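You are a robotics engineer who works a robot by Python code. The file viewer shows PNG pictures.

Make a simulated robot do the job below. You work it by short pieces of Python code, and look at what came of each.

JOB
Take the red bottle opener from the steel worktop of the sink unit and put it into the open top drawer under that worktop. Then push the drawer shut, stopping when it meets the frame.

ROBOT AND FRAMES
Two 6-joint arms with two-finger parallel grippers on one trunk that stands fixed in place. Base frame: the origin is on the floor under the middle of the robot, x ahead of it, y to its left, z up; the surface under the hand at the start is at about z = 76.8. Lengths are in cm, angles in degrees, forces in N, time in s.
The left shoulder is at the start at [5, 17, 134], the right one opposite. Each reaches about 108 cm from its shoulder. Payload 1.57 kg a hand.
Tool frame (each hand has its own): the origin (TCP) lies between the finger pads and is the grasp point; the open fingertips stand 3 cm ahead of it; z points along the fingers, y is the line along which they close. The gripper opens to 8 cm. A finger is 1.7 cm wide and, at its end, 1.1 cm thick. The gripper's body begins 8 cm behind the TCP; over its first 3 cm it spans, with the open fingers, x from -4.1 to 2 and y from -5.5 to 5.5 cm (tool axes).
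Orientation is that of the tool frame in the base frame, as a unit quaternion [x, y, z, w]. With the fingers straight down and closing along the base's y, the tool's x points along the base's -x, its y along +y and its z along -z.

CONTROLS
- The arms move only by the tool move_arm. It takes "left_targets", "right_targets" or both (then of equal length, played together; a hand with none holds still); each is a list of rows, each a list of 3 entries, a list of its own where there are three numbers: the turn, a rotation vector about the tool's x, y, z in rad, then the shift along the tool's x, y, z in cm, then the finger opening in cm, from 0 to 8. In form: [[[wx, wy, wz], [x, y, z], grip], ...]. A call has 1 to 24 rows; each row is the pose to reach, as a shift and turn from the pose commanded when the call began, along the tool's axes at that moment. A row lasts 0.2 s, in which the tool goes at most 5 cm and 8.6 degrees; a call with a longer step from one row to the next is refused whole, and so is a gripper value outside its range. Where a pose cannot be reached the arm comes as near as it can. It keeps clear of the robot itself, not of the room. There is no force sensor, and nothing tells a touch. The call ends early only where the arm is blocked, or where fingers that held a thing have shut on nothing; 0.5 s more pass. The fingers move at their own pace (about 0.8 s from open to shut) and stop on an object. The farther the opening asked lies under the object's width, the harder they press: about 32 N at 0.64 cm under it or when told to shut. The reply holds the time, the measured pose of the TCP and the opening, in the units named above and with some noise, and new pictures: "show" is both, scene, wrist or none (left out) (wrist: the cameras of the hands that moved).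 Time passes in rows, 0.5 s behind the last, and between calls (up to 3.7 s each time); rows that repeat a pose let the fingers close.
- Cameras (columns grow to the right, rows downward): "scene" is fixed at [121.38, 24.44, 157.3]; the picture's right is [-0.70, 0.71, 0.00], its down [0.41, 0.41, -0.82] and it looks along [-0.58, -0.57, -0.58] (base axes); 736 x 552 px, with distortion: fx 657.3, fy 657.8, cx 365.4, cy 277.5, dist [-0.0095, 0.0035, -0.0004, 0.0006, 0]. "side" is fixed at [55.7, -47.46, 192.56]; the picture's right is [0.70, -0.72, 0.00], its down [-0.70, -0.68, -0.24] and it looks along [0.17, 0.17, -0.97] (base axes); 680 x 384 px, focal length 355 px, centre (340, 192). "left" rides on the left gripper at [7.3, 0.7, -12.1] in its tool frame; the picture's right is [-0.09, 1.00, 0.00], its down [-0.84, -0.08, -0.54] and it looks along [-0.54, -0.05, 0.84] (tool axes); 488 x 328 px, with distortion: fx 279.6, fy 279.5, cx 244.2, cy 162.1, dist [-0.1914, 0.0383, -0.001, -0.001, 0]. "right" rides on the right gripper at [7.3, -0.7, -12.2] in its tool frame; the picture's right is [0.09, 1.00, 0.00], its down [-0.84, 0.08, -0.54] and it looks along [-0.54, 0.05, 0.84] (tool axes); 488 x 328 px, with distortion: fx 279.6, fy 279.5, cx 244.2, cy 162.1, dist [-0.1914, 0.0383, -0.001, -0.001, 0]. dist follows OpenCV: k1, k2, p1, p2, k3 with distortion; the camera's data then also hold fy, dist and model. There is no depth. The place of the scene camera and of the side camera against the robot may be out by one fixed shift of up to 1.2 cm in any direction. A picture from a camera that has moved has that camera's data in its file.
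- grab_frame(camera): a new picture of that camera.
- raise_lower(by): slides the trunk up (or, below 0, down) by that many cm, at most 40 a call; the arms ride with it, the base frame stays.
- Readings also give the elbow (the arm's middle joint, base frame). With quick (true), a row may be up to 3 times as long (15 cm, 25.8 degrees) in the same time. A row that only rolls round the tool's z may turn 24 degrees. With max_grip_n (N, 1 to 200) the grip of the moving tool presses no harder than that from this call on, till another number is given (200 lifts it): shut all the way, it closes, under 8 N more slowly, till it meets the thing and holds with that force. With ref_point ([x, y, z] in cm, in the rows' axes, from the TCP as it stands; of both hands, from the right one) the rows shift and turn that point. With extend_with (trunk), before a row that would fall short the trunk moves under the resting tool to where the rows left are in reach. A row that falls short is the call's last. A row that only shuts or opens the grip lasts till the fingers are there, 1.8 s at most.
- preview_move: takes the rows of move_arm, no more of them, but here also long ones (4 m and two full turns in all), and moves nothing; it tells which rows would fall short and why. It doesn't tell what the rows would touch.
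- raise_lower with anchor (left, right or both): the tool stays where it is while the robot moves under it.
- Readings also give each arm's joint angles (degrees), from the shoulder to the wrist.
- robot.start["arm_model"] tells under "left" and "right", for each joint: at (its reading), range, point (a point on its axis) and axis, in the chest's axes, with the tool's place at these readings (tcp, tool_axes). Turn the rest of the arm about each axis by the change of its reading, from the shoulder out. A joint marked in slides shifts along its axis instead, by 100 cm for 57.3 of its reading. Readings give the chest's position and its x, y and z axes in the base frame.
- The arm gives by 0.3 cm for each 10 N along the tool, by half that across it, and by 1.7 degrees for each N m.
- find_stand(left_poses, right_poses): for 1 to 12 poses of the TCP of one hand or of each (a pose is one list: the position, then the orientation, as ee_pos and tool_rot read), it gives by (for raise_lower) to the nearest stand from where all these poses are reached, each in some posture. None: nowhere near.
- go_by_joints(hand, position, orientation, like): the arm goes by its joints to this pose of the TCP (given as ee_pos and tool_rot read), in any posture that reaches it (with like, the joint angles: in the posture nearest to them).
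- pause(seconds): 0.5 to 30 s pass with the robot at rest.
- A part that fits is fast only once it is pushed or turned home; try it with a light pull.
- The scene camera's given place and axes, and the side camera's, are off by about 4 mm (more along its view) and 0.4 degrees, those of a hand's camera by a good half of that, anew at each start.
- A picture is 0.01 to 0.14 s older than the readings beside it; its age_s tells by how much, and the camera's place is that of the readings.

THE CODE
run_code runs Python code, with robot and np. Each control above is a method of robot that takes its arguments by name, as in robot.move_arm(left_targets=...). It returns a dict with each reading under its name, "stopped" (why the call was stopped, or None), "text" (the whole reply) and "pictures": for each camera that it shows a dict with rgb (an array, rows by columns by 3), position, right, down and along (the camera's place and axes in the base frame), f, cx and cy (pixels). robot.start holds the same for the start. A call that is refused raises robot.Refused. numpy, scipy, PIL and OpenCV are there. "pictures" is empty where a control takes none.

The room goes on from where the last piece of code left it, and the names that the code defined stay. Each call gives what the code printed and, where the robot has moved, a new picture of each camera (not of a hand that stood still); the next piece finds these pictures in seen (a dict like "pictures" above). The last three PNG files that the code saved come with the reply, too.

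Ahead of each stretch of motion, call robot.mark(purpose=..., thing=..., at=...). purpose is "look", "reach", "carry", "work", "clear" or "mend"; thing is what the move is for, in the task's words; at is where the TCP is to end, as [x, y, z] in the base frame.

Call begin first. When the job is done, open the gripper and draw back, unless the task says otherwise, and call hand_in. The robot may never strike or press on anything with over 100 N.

Request:
begin()

```text
The code runs in /workdir/runs/start0.
time: 0.0
left_ee_pos: [79.37, 16.93, 111.85]
left_tool_rot: [0.0, 1.0, 0.0, -0.001]
left_gripper_width: 7.99
left_joint angles: [0.0, 0.0, 8.6, 11.0, 0.0, -90.0, 0.0]
left_elbow: [69.25, 17.17, 133.81]
right_ee_pos: [45.3, -56.8, 111.85]
right_tool_rot: [0.0, 1.0, 0.0, 0.001]
right_gripper_width: 8.0
right_joint angles: [44.6, 0.0, 4.7, 4.7, 0.0, -89.9, -44.6]
right_elbow: [38.09, -49.44, 134.05]
trunk travel left (down, up): [-84.5, 12.5]
chest position: [0.15, -0.09, 133.9]
chest axes: [[1.0, 0.0, -0.0013], [0.0, 1.0, 0.0006], [0.0013, -0.0006, 1.0]]
at 0 s; pictures: scene, right, left, side
```

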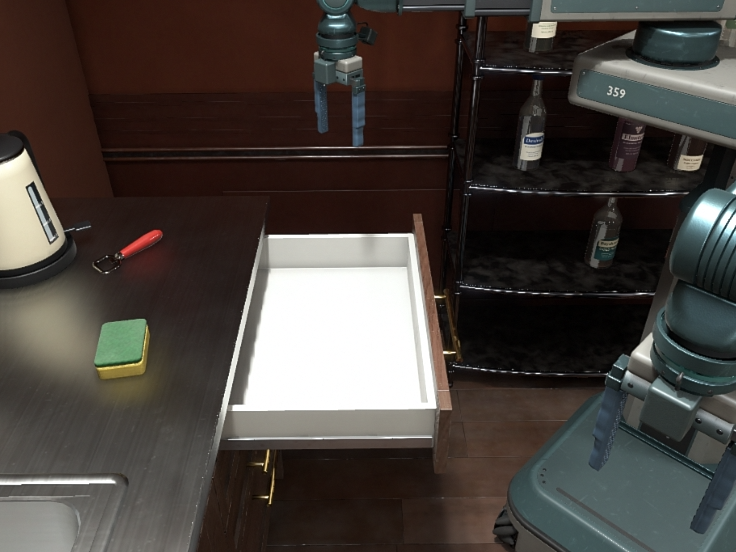

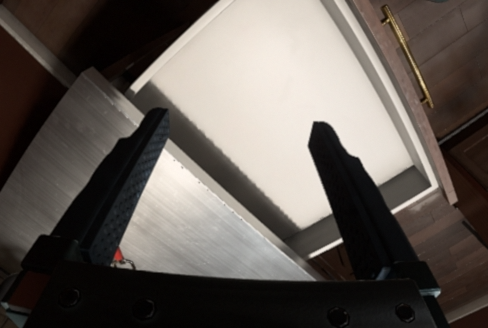

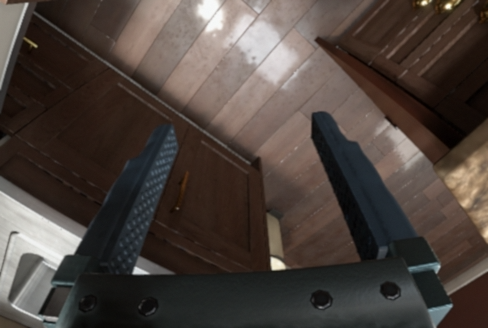

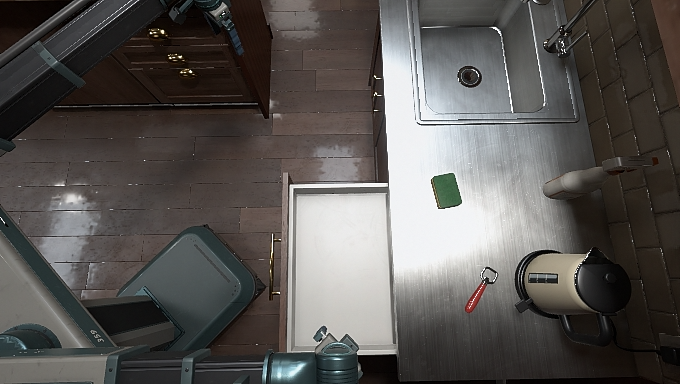

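```python
import cv2, json
from PIL import Image
S=robot.start
print(S.keys())
for k,v in S.items():
    if k not in('pictures','text'): print(k,v)
for c,p in S['pictures'].items():
    print(c,{k:v for k,v in p.items() if k!='rgb'})
def crop(p,box,s,name):
    im=Image.fromarray(p['rgb']).crop(box)
    im=im.resize((int(im.width*s),int(im.height*s)),Image.BICUBIC); im.save(name)
P=S['pictures']
crop(P['scene'],(70,210,190,290),8,'a.png')
crop(P['side'],(440,250,530,330),10,'b.png')
crop(P['side'],(240,160,420,384),5,'c.png')
```

```text
dict_keys(['stopped', 'text', 'time', 'left_ee_pos', 'left_tool_rot', 'left_gripper_width', 'left_joint angles', 'left_elbow', 'right_ee_pos', 'right_tool_rot', 'right_gripper_width', 'right_joint angles', 'right_elbow', 'trunk travel left (down, up)', 'chest position', 'chest axes', 'pictures', 'arm_model'])
stopped None
time 0.0
left_ee_pos [79.37, 16.93, 111.85]
left_tool_rot [0.0, 1.0, 0.0, -0.001]
left_gripper_width 7.99
left_joint angles [0.0, 0.0, 8.6, 11.0, 0.0, -90.0, 0.0]
left_elbow [69.25, 17.17, 133.81]
right_ee_pos [45.3, -56.8, 111.85]
right_tool_rot [0.0, 1.0, 0.0, 0.001]
right_gripper_width 8.0
right_joint angles [44.6, 0.0, 4.7, 4.7, 0.0, -89.9, -44.6]
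right_elbow [38.09, -49.44, 134.05]
trunk travel left (down, up) [-84.5, 12.5]
chest position [0.15, -0.09, 133.9]
chest axes [[1.0, 0.0, -0.0013], [0.0, 1.0, 0.0006], [0.0013, -0.0006, 1.0]]
arm_model {'left': {'at': [0.0, 0.0, 8.58, 11.02, 0.0, -89.99, 0.0], 'range': [[-107.0, 107.0], [0.0, 0.0], [0.0, 14.0], [0.0, 14.0], [-164.0, 164.0], [-115.0, 115.0], [-172.0, 172.0]], 'point': [[4.84, 17.07, -10.93], [4.83, 17.08, 0.07], [47.81, 17.08, 0.12], [69.04, 17.08, 0.15], [69.04, 17.08, 0.15], [79.04, 17.08, 0.17], [79.05, 17.08, -6.33]], 'axis': [[-0.0013, 0.0006, 1.0], [0.0, 0.0, 0.0], [1.0, 0.0, 0.0013], [1.0, 0.0, 0.0013], [-1.0, 0.0, -0.0013], [0.0, -1.0, 0.0006], [-0.0016, 0.0006, 1.0]], 'slides': [False, False, True, True, False, False, False], 'tcp': [79.07, 17.07, -21.84], 'tool_axes': [[-1.0, 0.0, -0.0016], [0.0, 1.0, -0.0006], [0.0016, -0.0006, -1.0]]}, 'right': {'at': [44.62, 0.01, 4.71, 4.71, 0.05, -89.92, -44.64], 'range': [[-107.0, 107.0], [0.0, 0.0], [0.0, 14.0], [0.0, 14.0], [-164.0, 164.0], [-115.0, 115.0], [-172.0, 172.0]], 'point': [[4.84, -16.93, -10.91], [4.83, -16.92, 0.09], [30.6, -42.36, 0.14], [37.88, -49.53, 0.15], [37.88, -49.53, 0.15], [44.99, -56.56, 0.16], [45.01, -56.56, -6.34]], 'axis': [[0.0013, -0.0006, -1.0], [0.0, 0.0, 0.0], [0.7118, -0.7024, 0.0014], [0.7118, -0.7024, 0.0014], [0.7118, -0.7024, 0.0014], [-0.7024, -0.7118, -0.0013], [0.0029, -0.001, -1.0]], 'slides': [False, False, True, True, False, False, False], 'tcp': [45.06, -56.58, -21.84], 'tool_axes': [[-1.0, -0.0003, -0.0029], [-0.0003, 1.0, -0.001], [0.0029, -0.001, -1.0]]}}
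scene {'position': array([121.38,  24.44, 157.3 ]), 'right': array([-0.7009,  0.7133,  0.    ]), 'down': array([ 0.4128,  0.4056, -0.8155]), 'along': array([-0.5817, -0.5716, -0.5787]), 'f': 657.3, 'cx': 365.4, 'cy': 277.5, 'fy': 657.8, 'dist': array([-0.0095,  0.0035, -0.0004,  0.0006,  0.    ]), 'model': 'radial', 'age_s': 0.101}
right {'position': array([ 37.98, -57.46, 124.01]), 'right': array([-0.0929,  0.9957,  0.0014]), 'down': array([0.8364, 0.0773, 0.5425]), 'along': array([ 0.5401,  0.0516, -0.84  ]), 'f': 279.6, 'cx': 244.2, 'cy': 162.1, 'fy': 279.5, 'dist': array([-0.1914,  0.0383, -0.001 , -0.001 ,  0.    ]), 'model': 'radial', 'age_s': 0.024}
left {'position': array([ 72.18,  17.58, 124.1 ]), 'right': array([0.0924, 0.9957, 0.0026]), 'down': array([ 0.8374, -0.0791,  0.5409]), 'along': array([ 0.5388, -0.0479, -0.8411]), 'f': 279.6, 'cx': 244.2, 'cy': 162.1, 'fy': 279.5, 'dist': array([-0.1914,  0.0383, -0.001 , -0.001 ,  0.    ]), 'model': 'radial', 'age_s': 0.023}
side {'position': array([ 55.7 , -47.46, 192.56]), 'right': array([ 0.6958, -0.7183,  0.    ]), 'down': array([-0.6968, -0.675 , -0.2428]), 'along': array([ 0.1744,  0.1689, -0.9701]), 'f': 355.3, 'cx': 340.0, 'cy': 192.0, 'age_s': 0.118}
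at 0 s; pictures: a.png, b.png, c.png
```

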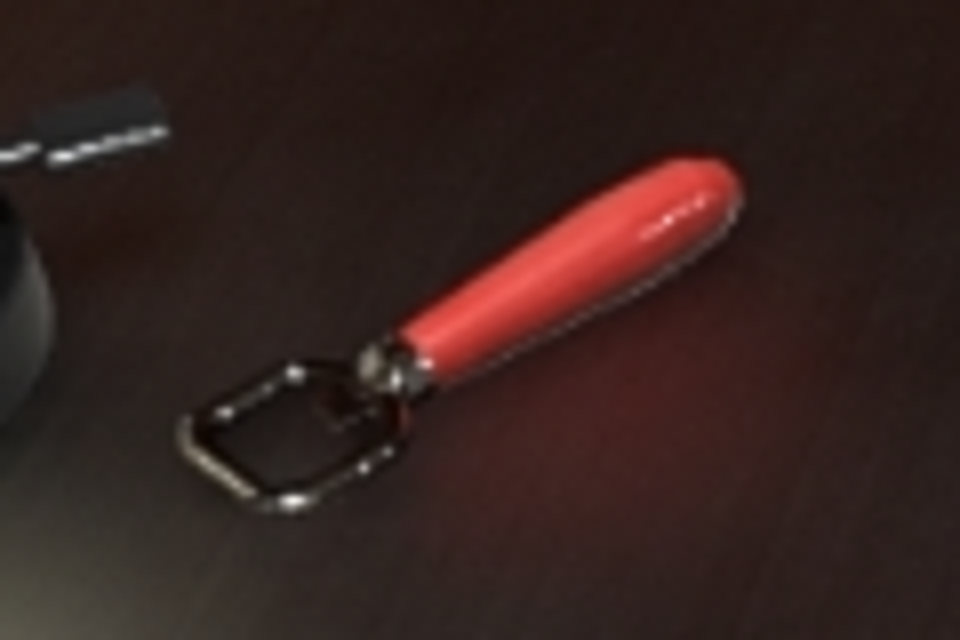

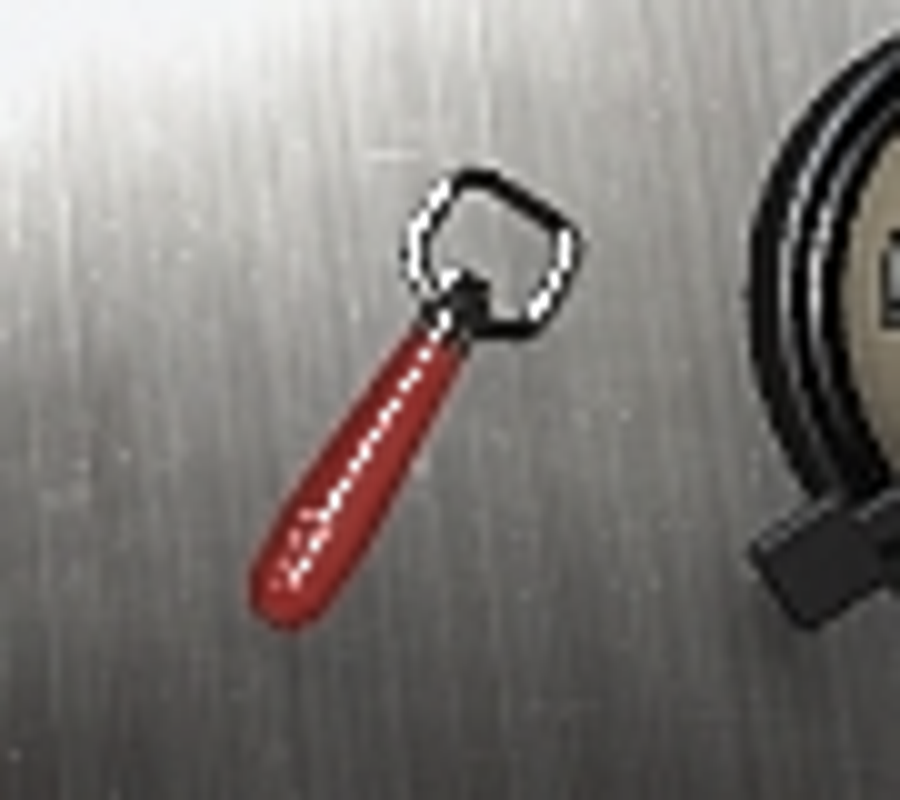

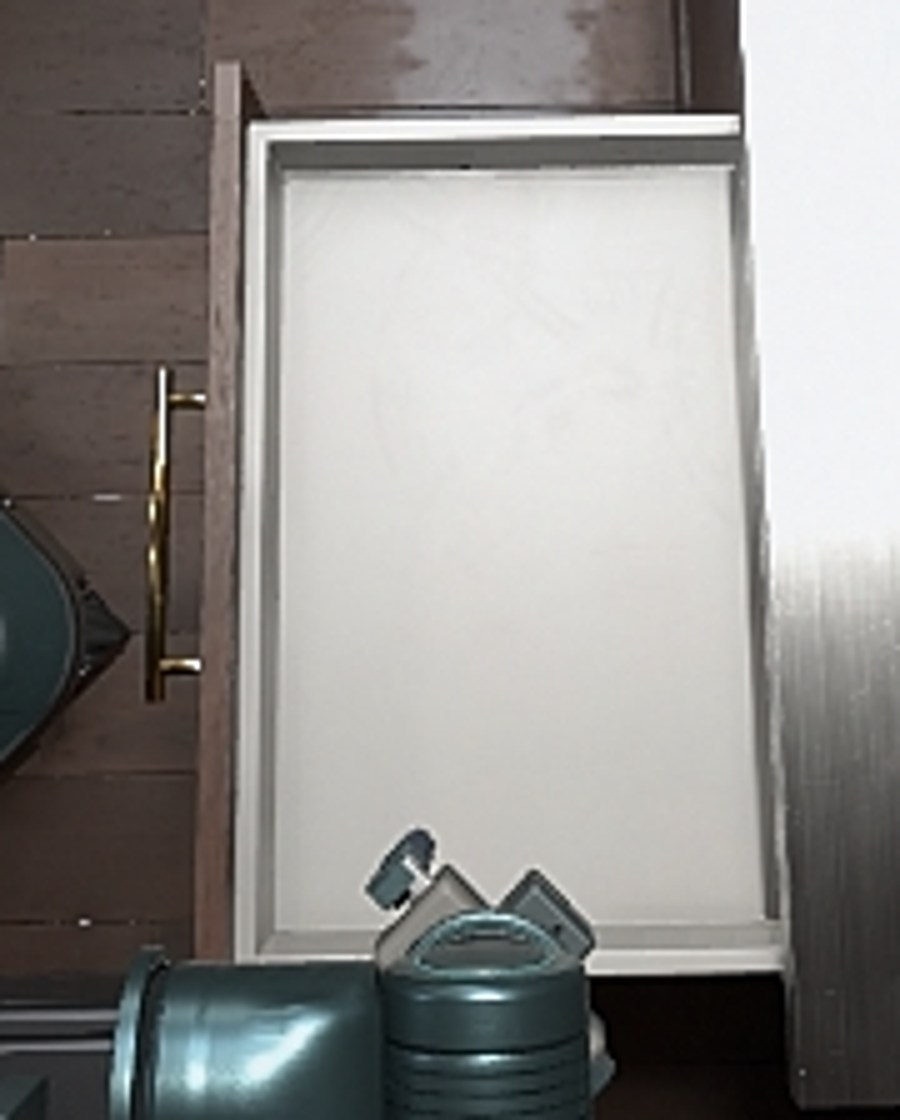

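```python
from scipy.spatial.transform import Rotation as R
def ray(p,uv):
    K=np.array([[p['f'],0,p['cx']],[0,p.get('fy',p['f']),p['cy']],[0,0,1]])
    d=np.array(p.get('dist',np.zeros(5)),float)
    n=cv2.undistortPointsIter(np.array([[uv]],float),K,d,None,None,(3,100,1e-9))[0,0]
    v=n[0]*np.array(p['right'])+n[1]*np.array(p['down'])+np.array(p['along'])
    return np.array(p['position'],float),v/np.linalg.norm(v)
def tri(*obs):
    A=np.zeros((3,3));b=np.zeros(3);rs=[]
    for p,uv in obs:
        o,v=ray(p,uv);M=np.eye(3)-np.outer(v,v);A+=M;b+=M@o;rs.append((o,M))
    x=np.linalg.solve(A,b)
    return x.round(2),[round(float(np.linalg.norm(M@(x-o))),2) for o,M in rs]
def onz(p,uv,z):
    o,v=ray(p,uv);return (o+v*(z-o[2])/v[2]).round(2)
def proj(p,X):
    X=np.array(X,float)-p['position'];c=np.array([X@p['right'],X@p['down'],X@p['along']])
    K=np.array([[p['f'],0,p['cx']],[0,p.get('fy',p['f']),p['cy']],[0,0,1]])
    return cv2.projectPoints(c[None],np.zeros(3),np.zeros(3),K,np.array(p.get('dist',np.zeros(5)),float))[0][0,0].round(1)
sc,sd,rh=P['scene'],P['side'],P['right']
def A(x,y): return (70+x/8-.5,210+y/8-.5)
def B(x,y): return (440+x/10-.5,250+y/10-.5)
def C(x,y): return (240+x/5-.5,160+y/5-.5)
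print('handle end',tri((sc,A(735,180)),(sd,B(275,625))))
print('neck',tri((sc,A(415,355)),(sd,B(443,335))))
print('ring c1',tri((sc,A(185,430)),(sd,B(572,235))))
print('ring c2',tri((sc,A(272,503)),(sd,B(465,177))))
print('worktop corner',tri((sc,(268.5,196)),(sd,C(795,1105))))
print('panel near corner',tri((sc,(446,409)),(sd,C(229,63))))
print('box near front corner',tri((sc,(436,408)),(sd,C(249,123))))
print('floor far front corner',tri((sc,(407,267)),(sd,C(277,925))))
crop(sc,(200,190,480,510),4,'a.png')
crop(rh,(0,0,488,328),2.5,'b.png')
crop(sc,(400,270,480,380),9,'c.png')
```

```text
handle end (array([ 73.2 , -77.14,  92.94]), [0.34, 0.34])
neck (array([ 82.21, -75.7 ,  92.92]), [0.33, 0.33])
ring c1 (array([ 86.99, -76.78,  92.65]), [0.14, 0.14])
ring c2 (array([ 86.51, -73.97,  91.81]), [0.05, 0.05])
worktop corner (array([ 48.31, -75.8 ,  91.42]), [0.06, 0.06])
panel near corner (array([ 67.22, -12.93,  88.58]), [0.05, 0.05])
box near front corner (array([ 65.73, -15.69,  85.61]), [0.02, 0.02])
floor far front corner (array([ 32.81, -50.46,  77.94]), [0.23, 0.23])
at 0 s; pictures: a.png, b.png, c.png
```

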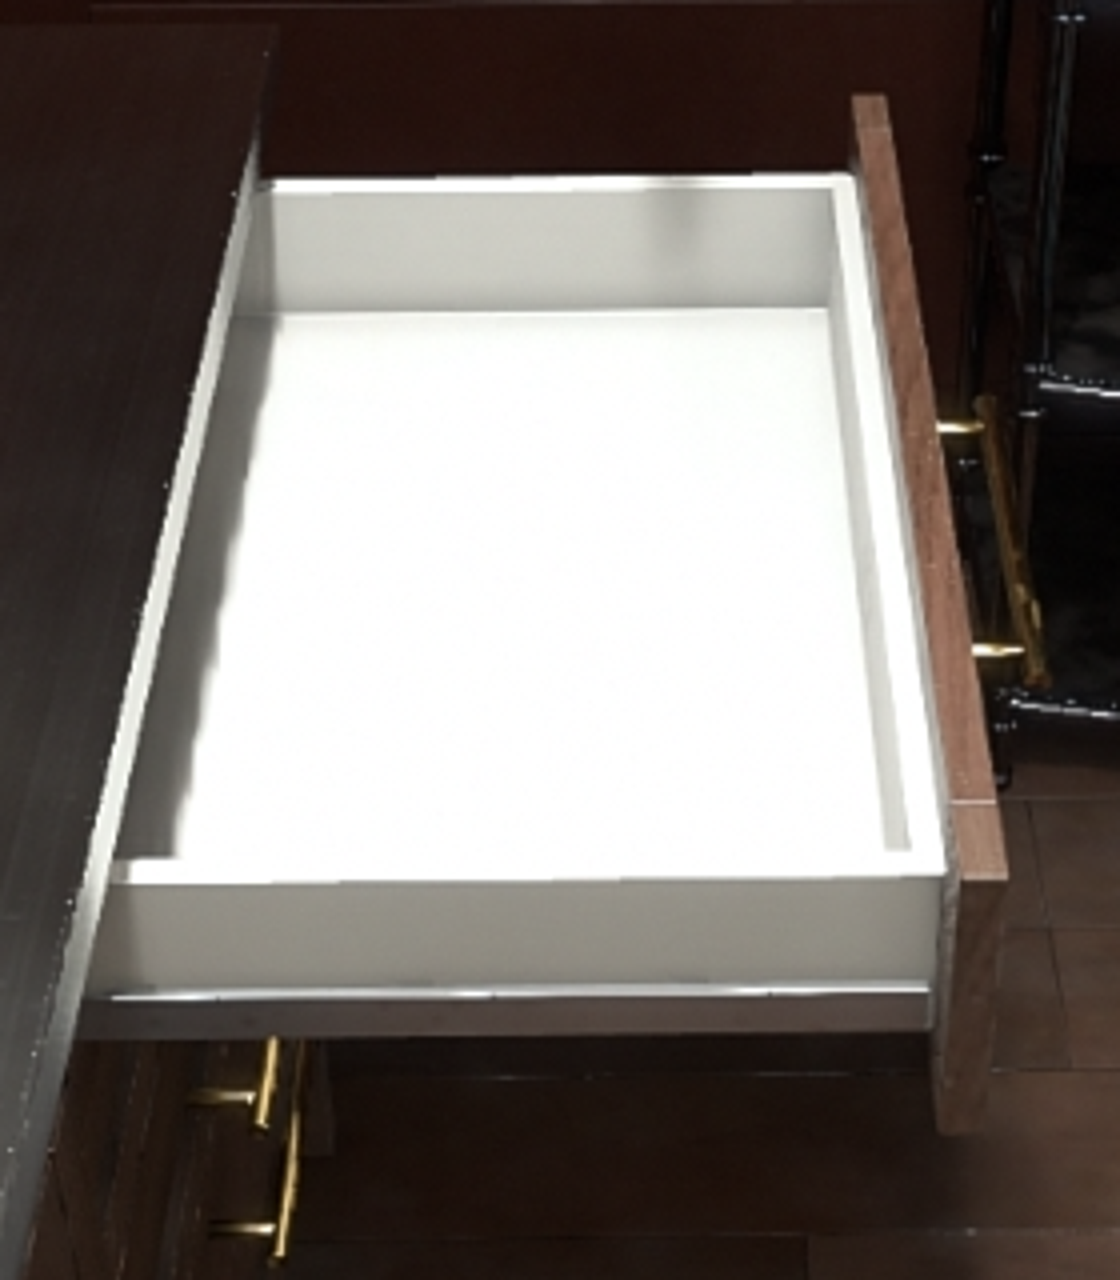

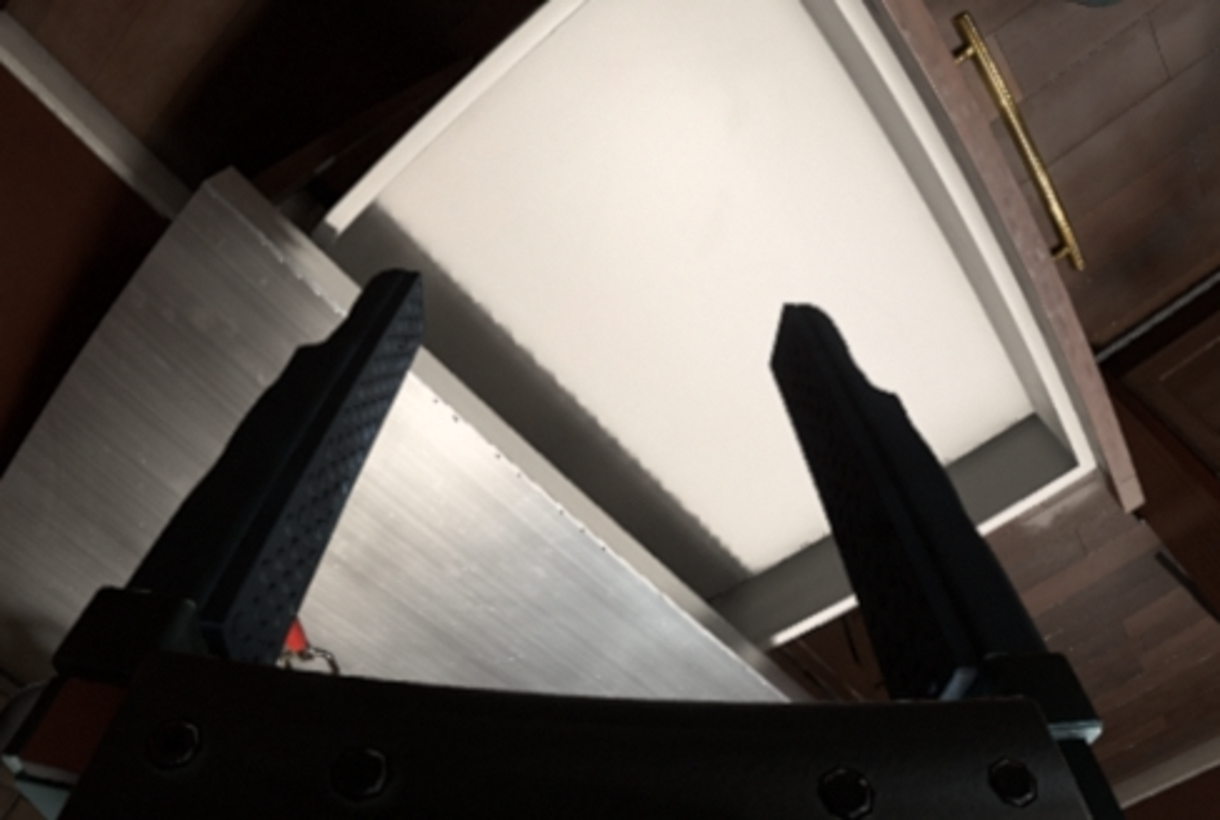

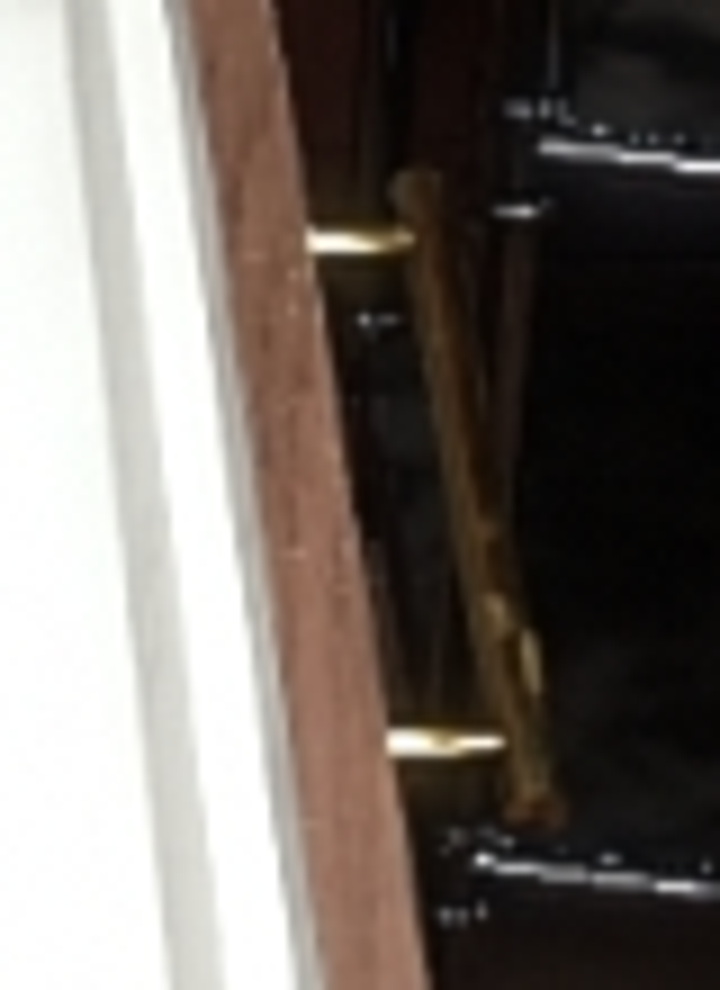

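```python
def A2(x,y): return (200+x/4-.5,190+y/4-.5)
def H(x,y): return (x/2.5-.5,y/2.5-.5)
def A3(x,y): return (400+x/9-.5,270+y/9-.5)
pts={
'wt corner':[(sc,A2(279,25)),(sd,C(797,1105)),(rh,H(205,181))],
'handle far end':[(sc,A3(415,185)),(sd,C(155,699)),(rh,H(962,14))],
'handle near end':[(sc,A3(534,812)),(sd,C(164,367)),(rh,H(1079,268))],
'panel near outer top':[(sc,A2(1007,879)),(sd,C(217,63)),(rh,H(1144,503))],
'panel near inner top':[(sc,A2(962,879)),(sd,C(240,63)),(rh,H(1126,513))],
'box near inner top':[(sc,A2(912,852)),(sd,C(268,141)),(rh,H(1078,465))],
'floor near front':[(sd,C(285,178)),(rh,H(1035,412))],
'floor far front':[(sc,A2(828,308)),(sd,C(277,925))],
'neck':[(sc,A(415,355)),(sd,B(443,335)),(rh,H(295,650))],
}
for k,o in pts.items():
    print(k,tri(*o), tri(*o[:2]) if len(o)>2 else '', tri(o[0],o[2]) if len(o)>2 else '')
print('panel far outer',onz(sc,A2(885,96),88.5),onz(sc,A2(853,96),88.5))
print('worktop edge',[onz(sd,uv,91.8) for uv in [C(797,1105),C(745,120),(379,10)]])
print('kettle switch',tri((sc,A(165,110)),(sd,B(780,590))))
print('kettle base',onz(sd,B(750,300),93))
print(robot.find_stand(right_poses=[[78,-76.4,95,0,1,0,0]]))
print(robot.find_stand(right_poses=[[58,-46,81,0,1,0,0]]))
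print(robot.preview_move(right_targets=[[[0,0,0],[-33,-20,5],5],[[0,0,0],[-33,-20,17],5],[[0,0,0],[-13,10,7],5],[[0,0,0],[-13,10,31],5]])['text'])
```

```text
wt corner (array([ 47.92, -76.33,  91.17]), [0.1, 0.57, 0.6]) (array([ 48.3 , -75.77,  91.49]), [0.07, 0.07]) (array([ 47.59, -76.85,  90.92]), [0.18, 0.18])
handle far end (array([ 36.81, -36.53,  80.98]), [0.21, 0.6, 0.53]) (array([ 37.42, -36.25,  81.64]), [0.02, 0.02]) (array([ 36.43, -36.83,  80.87]), [0.14, 0.14])
handle near end (array([ 51.1 , -22.31,  81.09]), [0.22, 0.44, 0.36]) (array([ 51.44, -22.14,  81.71]), [0.01, 0.01]) (array([ 50.82, -22.58,  81.01]), [0.02, 0.02])
panel near outer top (array([ 66.54, -12.45,  88.11]), [0.18, 0.3, 0.25]) (array([ 66.71, -12.39,  88.54]), [0.05, 0.05]) (array([ 66.29, -12.65,  88.03]), [0.04, 0.04])
panel near inner top (array([ 67.61, -13.57,  88.07]), [0.19, 0.32, 0.28]) (array([ 67.75, -13.46,  88.54]), [0.03, 0.03]) (array([ 67.39, -13.83,  87.98]), [0.06, 0.06])
box near inner top (array([ 65.53, -17.53,  84.9 ]), [0.28, 0.43, 0.39]) (array([ 65.74, -17.35,  85.56]), [0.04, 0.04]) (array([ 65.23, -17.84,  84.79]), [0.14, 0.14])
floor near front (array([ 65.56, -17.54,  76.79]), [0.05, 0.05])  
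floor far front (array([ 32.87, -50.49,  78.09]), [0.18, 0.18])  
neck (array([ 82.05, -76.42,  92.61]), [0.49, 0.68, 0.76]) (array([ 82.21, -75.7 ,  92.92]), [0.33, 0.33]) (array([ 81.68, -76.82,  92.5 ]), [0.47, 0.47])
panel far outer [ 27.57 -51.47  88.5 ] [ 28.75 -52.67  88.5 ]
worktop edge [array([ 48.37, -75.73,  91.8 ]), array([ 85.59, -38.37,  91.8 ]), array([128.1 ,   4.46,  91.8 ])]
kettle switch (array([ 82.62, -85.33,  95.43]), [0.28, 0.28])
kettle base [ 89.01 -81.31  93.  ]
{'stopped': None, 'text': 'by: None', 'by': None, 'pictures': {}}
{'stopped': None, 'text': 'by: None', 'by': None, 'pictures': {}}
right hand would fall short: row 1, 2, 3, 4 (row 1: the arm can't take that pose from this posture; short by 37.7 cm and 0.0 degrees; no clear posture reaches the last pose from here; with extend_with the robot looks for a place from which the rows are in reach)
at 0 s; pictures: scene, side
```

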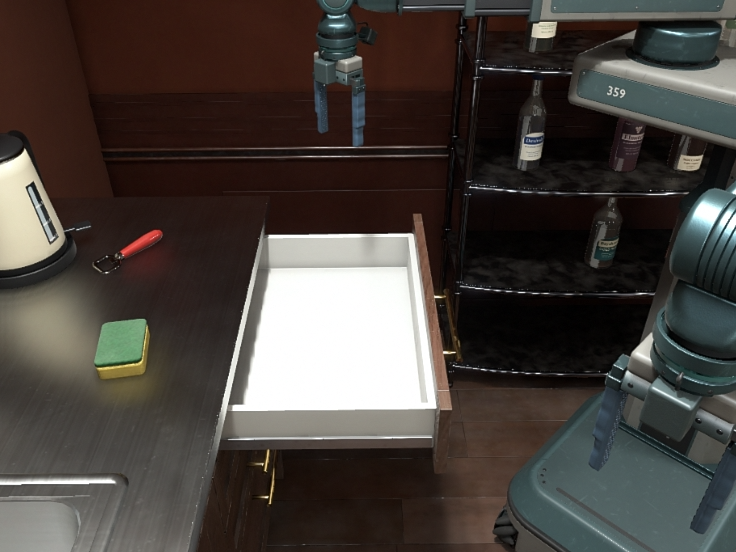

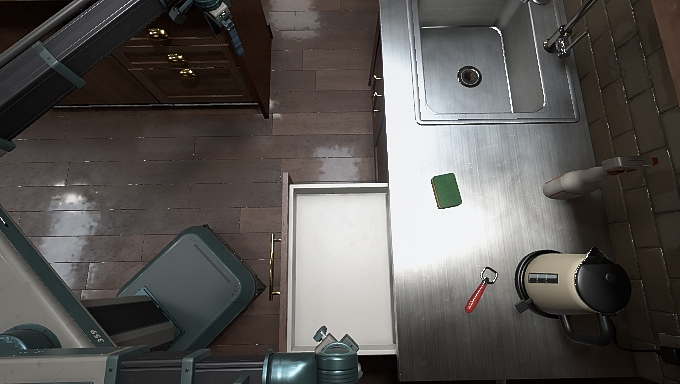

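```python
cur={'pos':np.array(S['right_ee_pos']),'rot':R.from_quat(S['right_tool_rot'])}
def row(pos,rot,g,cur=cur):
    return [list(map(float,(cur['rot'].inv()*rot).as_rotvec())),list(map(float,cur['rot'].inv().apply(np.array(pos,float)-cur['pos']))),float(g)]
D=R.from_quat([0,1,0,0])
for dz in [0,1,2,3,4,5,8,12,17,-2,-5]:
    print(dz,robot.preview_move(right_targets=[[[0,0,0],[-10,-5,dz],8]])['text'])
for z in [81,82,83,84,85,86,87,88,90,91.85,101.85,111.85]:
    print(z,robot.find_stand(right_poses=[[58,-46,z,0,1,0,0]])['text'])
import inspect
print([m for m in dir(robot) if not m.startswith('_')])
```

```text
0 every row is in reach
1 right hand would fall short: row 1 (row 1: the arm can't take that pose from this posture; short by 8.7 cm and 0.0 degrees; no clear posture reaches the last pose from here; with extend_with the robot looks for a place from which the rows are in reach)
2 right hand would fall short: row 1 (row 1: the arm can't take that pose from this posture; short by 10.4 cm and 0.0 degrees; no clear posture reaches the last pose from here; with extend_with the robot looks for a place from which the rows are in reach)
3 right hand would fall short: row 1 (row 1: the arm can't take that pose from this posture; short by 10.7 cm and 0.0 degrees; no clear posture reaches the last pose from here; with extend_with the robot looks for a place from which the rows are in reach)
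4 right hand would fall short: row 1 (row 1: the arm can't take that pose from this posture; short by 11.5 cm and 0.0 degrees; no clear posture reaches the last pose from here; with extend_with the robot looks for a place from which the rows are in reach)
5 right hand would fall short: row 1 (row 1: the arm can't take that pose from this posture; short by 12.0 cm and 0.0 degrees; the last pose is in reach with the trunk moved by -5.0 cm; with extend_with the robot looks for a place from which the rows are in reach)
8 right hand would fall short: row 1 (row 1: the arm can't take that pose from this posture; short by 13.6 cm and 0.0 degrees; no clear posture reaches the last pose from here; with extend_with the robot looks for a place from which the rows are in reach)
12 right hand would fall short: row 1 (row 1: the arm can't take that pose from this posture; short by 16.3 cm and 0.0 degrees; no clear posture reaches the last pose from here; with extend_with the robot looks for a place from which the rows are in reach)
17 right hand would fall short: row 1 (row 1: the arm can't take that pose from this posture; short by 20.3 cm and 0.0 degrees; no clear posture reaches the last pose from here; with extend_with the robot looks for a place from which the rows are in reach)
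-2 right hand would fall short: row 1 (row 1: the arm can't take that pose from this posture; short by 10.4 cm and 0.0 degrees; no clear posture reaches the last pose from here; with extend_with the robot looks for a place from which the rows are in reach)
-5 right hand would fall short: row 1 (row 1: the arm can't take that pose from this posture; short by 12.1 cm and 0.0 degrees; the last pose is in reach with the trunk moved by 5.0 cm; with extend_with the robot looks for a place from which the rows are in reach)
81 by: None
82 by: -30.0
83 by: None
84 by: None
85 by: None
86 by: None
87 by: None
88 by: None
90 by: None
91.85 by: -20.0
101.85 by: -10.0
111.85 by: 0.0
['Refused', 'start']
at 0 s; pictures: scene, side
```

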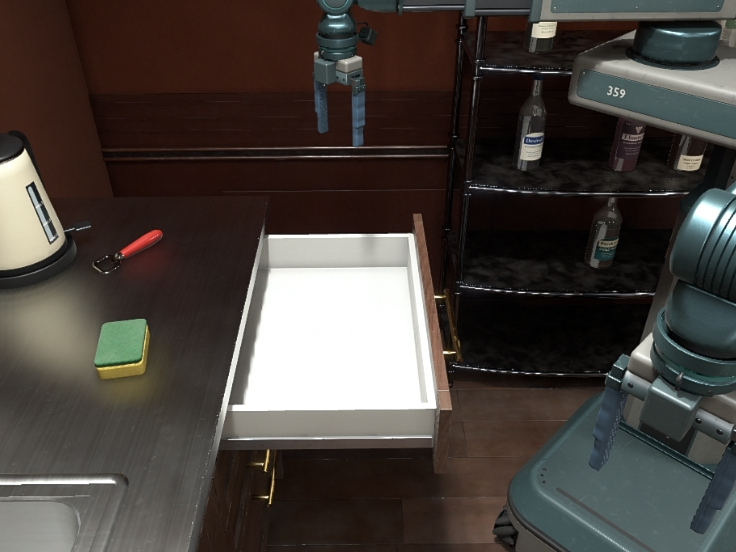

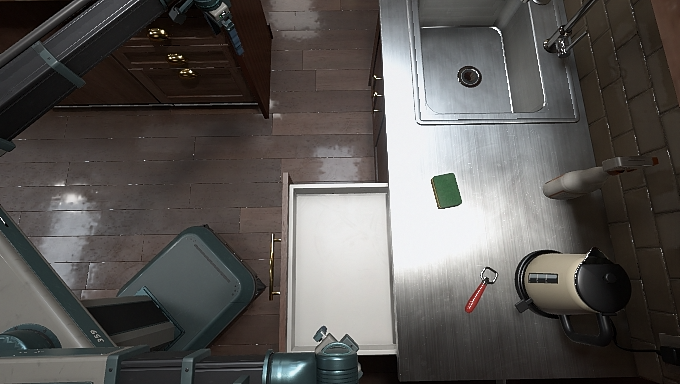

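```python
from scipy.optimize import least_squares
from scipy.spatial.transform import Slerp
AM=S['arm_model']['right']
last=S
def fk(q,rd=None):
    rd=rd or last
    T=np.eye(4)
    for i in range(7):
        a=np.array(AM['axis'][i],float)
        if np.linalg.norm(a)==0: continue
        a/=np.linalg.norm(a);d=q[i]-AM['at'][i];M=np.eye(4)
        if AM['slides'][i]: M[:3,3]=a*d*100/57.3
        else:
            r=R.from_rotvec(a*np.radians(d)).as_matrix();p=np.array(AM['point'][i]);M[:3,:3]=r;M[:3,3]=p-r@p
        T=T@M
    p=T[:3,:3]@AM['tcp']+T[:3,3];r=T[:3,:3]@np.array(AM['tool_axes']).T
    Cx=np.array(rd['chest axes']).T
    return Cx@p+rd['chest position'],R.from_matrix(Cx@r)
def ik(xy,rot,rd=None):
    rd=rd or last
    q0=rd['right_joint angles']
    mk=lambda x:[x[0],0,x[1],x[1],x[2],x[3],x[4]]
    def f(x):
        p,r=fk(mk(x),rd);return np.r_[p[:2]-xy[:2],20*(r.inv()*rot).as_rotvec()]
    s=least_squares(f,[q0[0],(q0[2]+q0[3])/2,q0[4],q0[5],q0[6]])
    q=mk(s.x);return np.round(q,2),fk(q,rd)[0]
def ori(head,tilt):
    # fingers lean by tilt toward the heading; closing line stays level
    return R.from_euler('z',head,degrees=True)*R.from_euler('y',-tilt,degrees=True)*D
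print(fk(S['right_joint angles'])[0],S['right_ee_pos'])
print(ori(9,30).as_matrix().round(2))
for t in (22,25,28,30): print(t,ik(np.array([76.8,-76.9]),ori(8,t)))
# red mask axis in both fixed cameras
def redmask(p,box=None):
    a=p['rgb'].astype(int);m=(a[...,0]>100)&(a[...,0]>1.7*a[...,1])&(a[...,0]>1.7*a[...,2])
    if box:
        mm=np.zeros_like(m);mm[box[1]:box[3],box[0]:box[2]]=1;m&=mm
    return m
for p,box in((sc,(110,220,175,270)),(sd,(455,275,495,320))):
    m=redmask(p,box);ys,xs=np.nonzero(m)
    hull=cv2.convexHull(np.c_[xs,ys].astype(np.int32));mm=np.zeros(m.shape,np.uint8);cv2.fillConvexPoly(mm,hull,1);ys,xs=np.nonzero(mm)
    X=np.array([onz(p,(x,y),92.3)[:2] for x,y in zip(xs,ys)]);c=X.mean(0);w,v=np.linalg.eigh(np.cov(X.T));ax=v[:,1]*np.sign(v[0,1])
    print(c,np.degrees(np.arctan2(ax[1],ax[0])),np.ptp((X-c)@ax),np.ptp((X-c)@v[:,0]))
crop(sc,(290,40,400,160),8,'a.png')
crop(sc,(180,420,310,552),7,'b.png')
crop(P['left'],(0,0,488,328),2.5,'c.png')
for s in(1,-1): print(proj(sc,np.array(S['right_ee_pos'])+[0,s*4.55,-3]),proj(sc,np.array(S['left_ee_pos'])+[0,s*4.55,-3]))
```

```text
[ 45.16257301 -56.63741981 111.9674813 ] [45.3, -56.8, 111.85]
[[-0.86 -0.16  0.49]
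 [-0.14  0.99  0.08]
 [-0.5   0.   -0.87]]
22 (array([ 43.8 ,   0.  ,  13.81,  13.81,  17.62, -76.61, -53.88]), array([ 76.8       , -76.9       , 113.57099869]))
25 (array([ 44.34,   0.  ,  13.62,  13.62,  20.26, -75.04, -55.03]), array([ 76.8       , -76.9       , 114.03026737]))
28 (array([ 44.88,   0.  ,  13.44,  13.44,  22.98, -73.54, -56.25]), array([ 76.8       , -76.9       , 114.54420139]))
30 (array([ 45.23,   0.  ,  13.33,  13.33,  24.82, -72.59, -57.09]), array([ 76.8       , -76.9       , 114.91650473]))
[ 77.09947826 -77.28047826] 15.725391805611912 9.872473252869447 3.5021689883292275
[ 77.90554622 -76.71319328] 7.559719186877754 8.703225459981523 2.221719886797257
[357.6 147.2] [696.3 531.3]
[322.8 132.8] [595.9 468.6]
at 0 s; pictures: a.png, b.png, c.png
```

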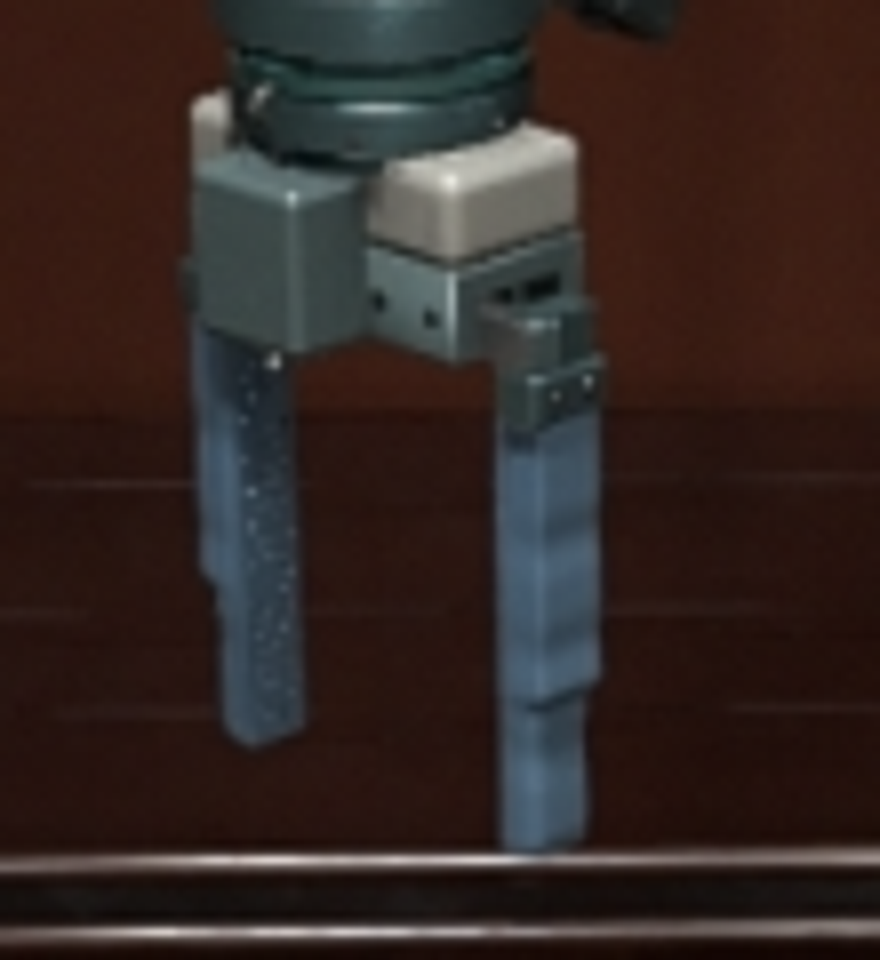

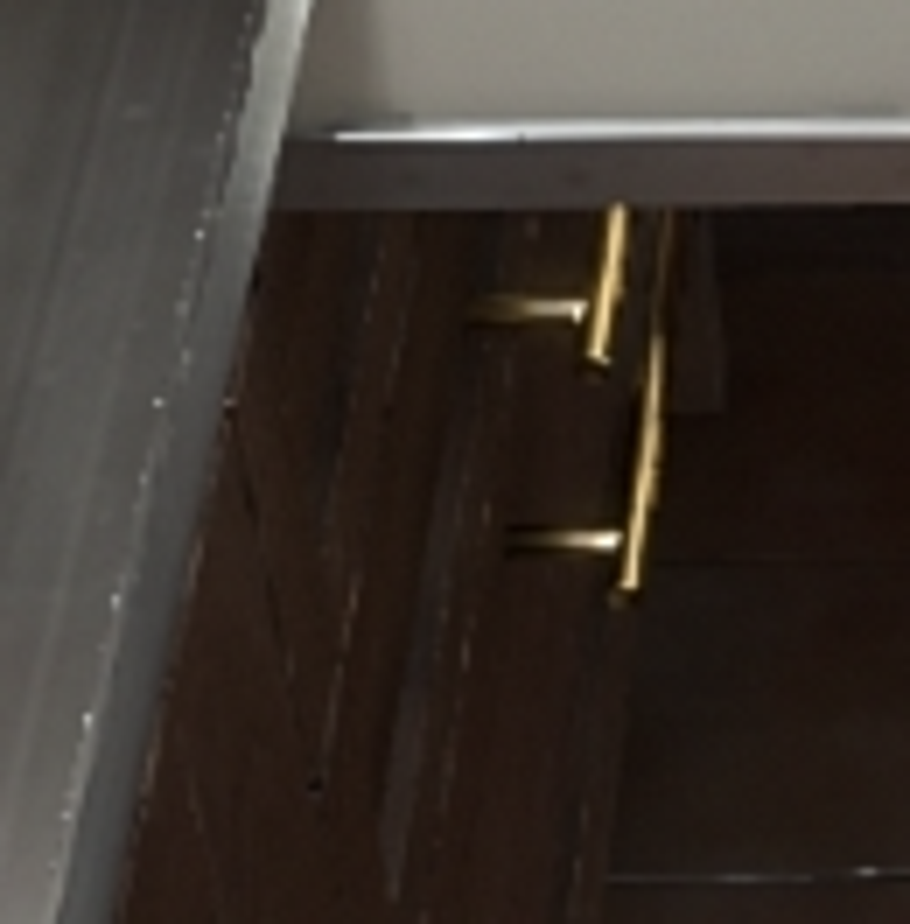

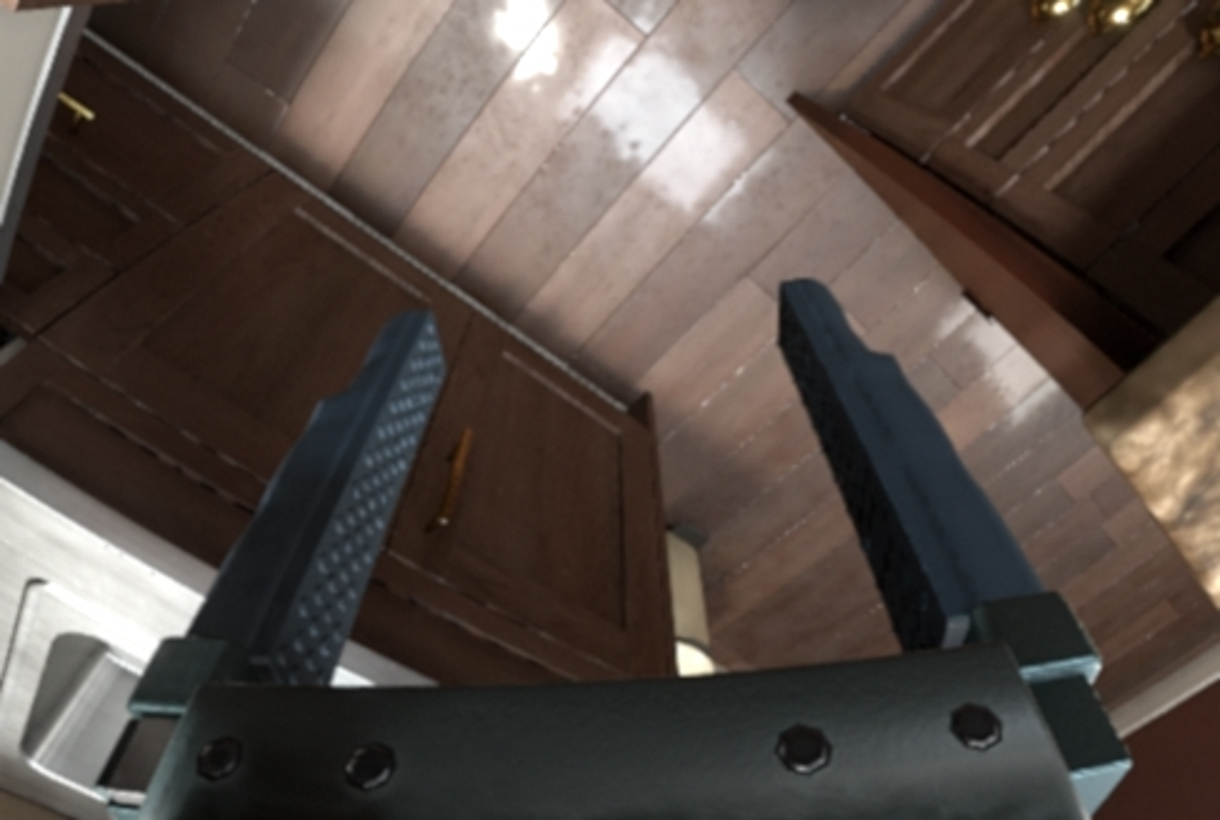

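```python
def prof(n,a=0.3):
    t=(np.arange(n*50)+.5)/(n*50);v=np.minimum(1,np.minimum(t,1-t)/a);v=np.sin(v*np.pi/2)
    s=np.cumsum(v);s/=s[-1];return s[49::50]
def plan(xy,rot,g0,g1,n,gf=None):
    zoff=cur['pos'][2]-ik(cur['pos'],cur['rot'])[1][2]
    sl=Slerp([0,1],R.concatenate([cur['rot'],rot]));rows=[];poses=[]
    for s in prof(n):
        s=min(s,1);r=sl(s);p2=cur['pos'][:2]*(1-s)+np.array(xy[:2])*s
        q,p=ik(p2,r);p=np.r_[p2,p[2]+zoff]
        rows.append(row(p,r,g0+(g1-g0)*s));poses.append((p,r,q))
    return rows,poses
def show(r):
    print({k:r[k] for k in('stopped','time','right_ee_pos','right_tool_rot','right_gripper_width','right_joint angles','chest position') if k in r})
def go(rows,poses,**kw):
    global last
    r=robot.move_arm(right_targets=rows,**kw);last=r
    cur['pos'],cur['rot']=poses[-1][0].copy(),poses[-1][1]
    show(r);print('aim',cur['pos'].round(2),cur['rot'].as_quat().round(3))
    if r['stopped']: print(r['text'])
    return r
def lift(by):
    global last
    r=robot.raise_lower(by=float(by));last=r;cur['pos']=cur['pos']+[0,0,by];show(r);print('aim',cur['pos'].round(2));return r
G=ori(7.6,26)
rows,poses=plan([77.1,-76.9],G,8,5,13)
pv=robot.preview_move(right_targets=rows)['text'];print(pv,poses[-1][0],poses[-1][2])
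if pv.startswith('every row'):
    robot.mark(purpose='reach',thing='red bottle opener',at=[77.1,-76.9,94.7])
    r=go(rows,poses)
    if not r['stopped'] and np.linalg.norm(np.array(r['right_ee_pos'])-cur['pos'])<1:
        W1=robot.grab_frame(camera='right')['pictures']['right']
        r=lift(-15)
```

```text
every row is in reach [ 77.1        -76.9        114.07807834] [ 44.36   0.    13.61  13.61  21.01 -74.33 -54.88]
{'stopped': None, 'time': 3.1, 'right_ee_pos': [76.95, -76.94, 114.04], 'right_tool_rot': [-0.063, 0.973, 0.016, 0.223], 'right_gripper_width': 5.03, 'right_joint angles': [44.4, 0.0, 13.5, 13.5, 20.9, -74.3, -54.7], 'chest position': [0.14, -0.16, 134.0]}
aim [ 77.1  -76.9  114.08] [-0.065  0.972  0.015  0.224]
{'stopped': None, 'time': 5.4, 'right_ee_pos': [77.02, -76.88, 99.15], 'right_tool_rot': [-0.062, 0.973, 0.015, 0.224], 'right_gripper_width': 5.03, 'right_joint angles': [44.4, 0.0, 13.5, 13.5, 21.0, -74.3, -54.7], 'chest position': [0.15, -0.09, 118.91]}
aim [ 77.1  -76.9   99.08]
at 5 s; pictures: scene, right, left, side
```

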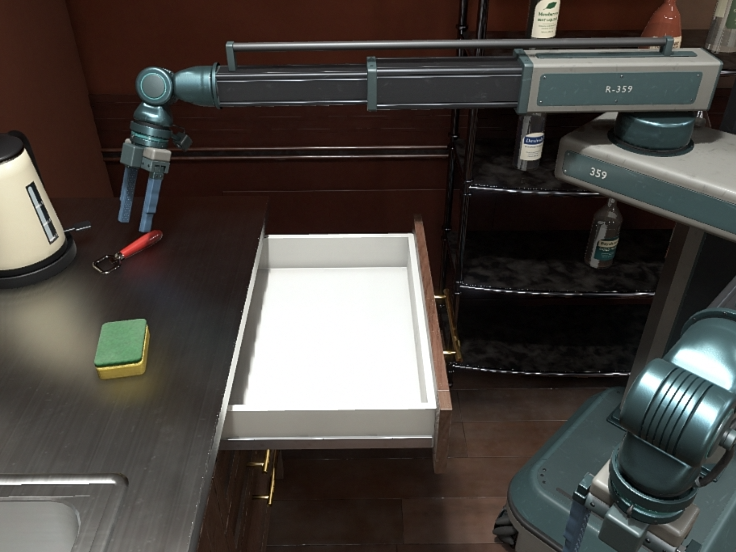

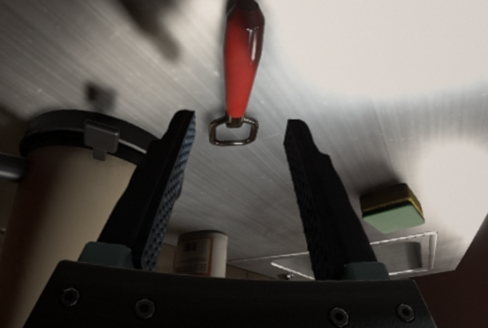

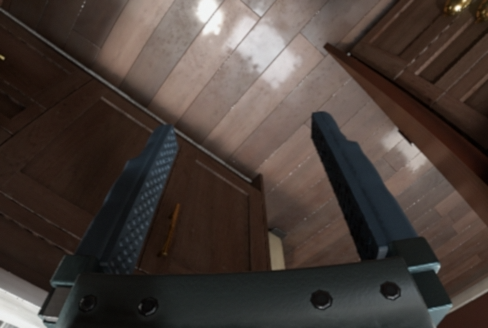

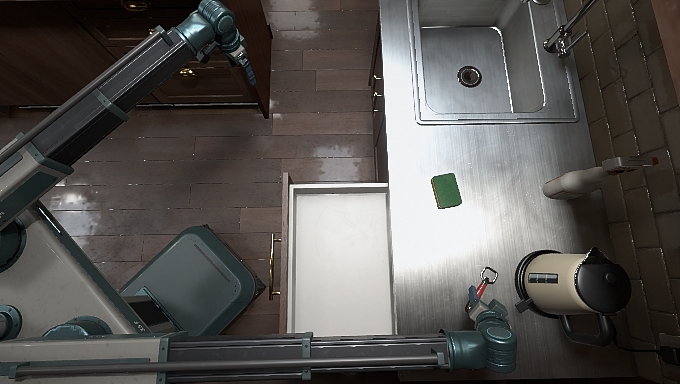

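```python
W2=seen['right'];sc2=seen['scene'];sd2=seen['side'];L2=seen['left']
def cropg(p,box,s,name,g=0.6):
    a=(255*(p['rgb']/255.)**g).astype(np.uint8)
    im=Image.fromarray(a).crop(box);im=im.resize((int(im.width*s),int(im.height*s)),Image.BICUBIC); im.save(name)
cropg(W2,(160,0,330,170),6,'a.png')
cropg(W1,(0,0,488,328),2.5,'b.png')
cropg(sc2,(70,190,190,290),8,'c.png')
print({k:v for k,v in W2.items() if k!='rgb'})
tp=np.array(last['right_ee_pos']);tr=R.from_quat(last['right_tool_rot'])
for sx in(.85,-.85):
  for sy in(2.5,-2.5,3.6,-3.6):
    X=tp+tr.apply([sx,sy,3]);print(sx,sy,X.round(2),(proj(W2,X)+.5-[160,0])*6,(proj(sc2,X)+.5-[70,190])*8)
```

```text
{'position': array([ 65.41, -78.9 , 106.65]), 'right': array([-0.209 ,  0.9772, -0.037 ]), 'down': array([0.5034, 0.14  , 0.8526]), 'along': array([ 0.8383,  0.1596, -0.5212]), 'f': 279.6, 'cx': 244.2, 'cy': 162.1, 'fy': 279.5, 'dist': array([-0.1914,  0.0383, -0.001 , -0.001 ,  0.    ]), 'model': 'radial', 'age_s': 0.03}
0.85 2.5 [ 77.24 -74.33  96.08] [753.6 727.2] [602.4 330.4]
0.85 -2.5 [ 77.88 -79.29  96.08] [237.6 684. ] [464.8 261.6]
0.85 3.6 [ 77.1  -73.24  96.09] [864. 738.] [633.6 345.6]
0.85 -3.6 [ 78.02 -80.38  96.08] [123.6 676.2] [435.2 247.2]
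-0.85 2.5 [ 78.76 -74.13  96.83] [726.6 879. ] [539.2 330.4]
-0.85 -2.5 [ 79.4  -79.09  96.82] [235.8 840. ] [401.6 260.8]
-0.85 3.6 [ 78.62 -73.04  96.83] [831.6 888. ] [570.4 345.6]
-0.85 -3.6 [ 79.54 -80.18  96.82] [127.8 832.2] [372.  245.6]
at 5 s; pictures: a.png, b.png, c.png
```

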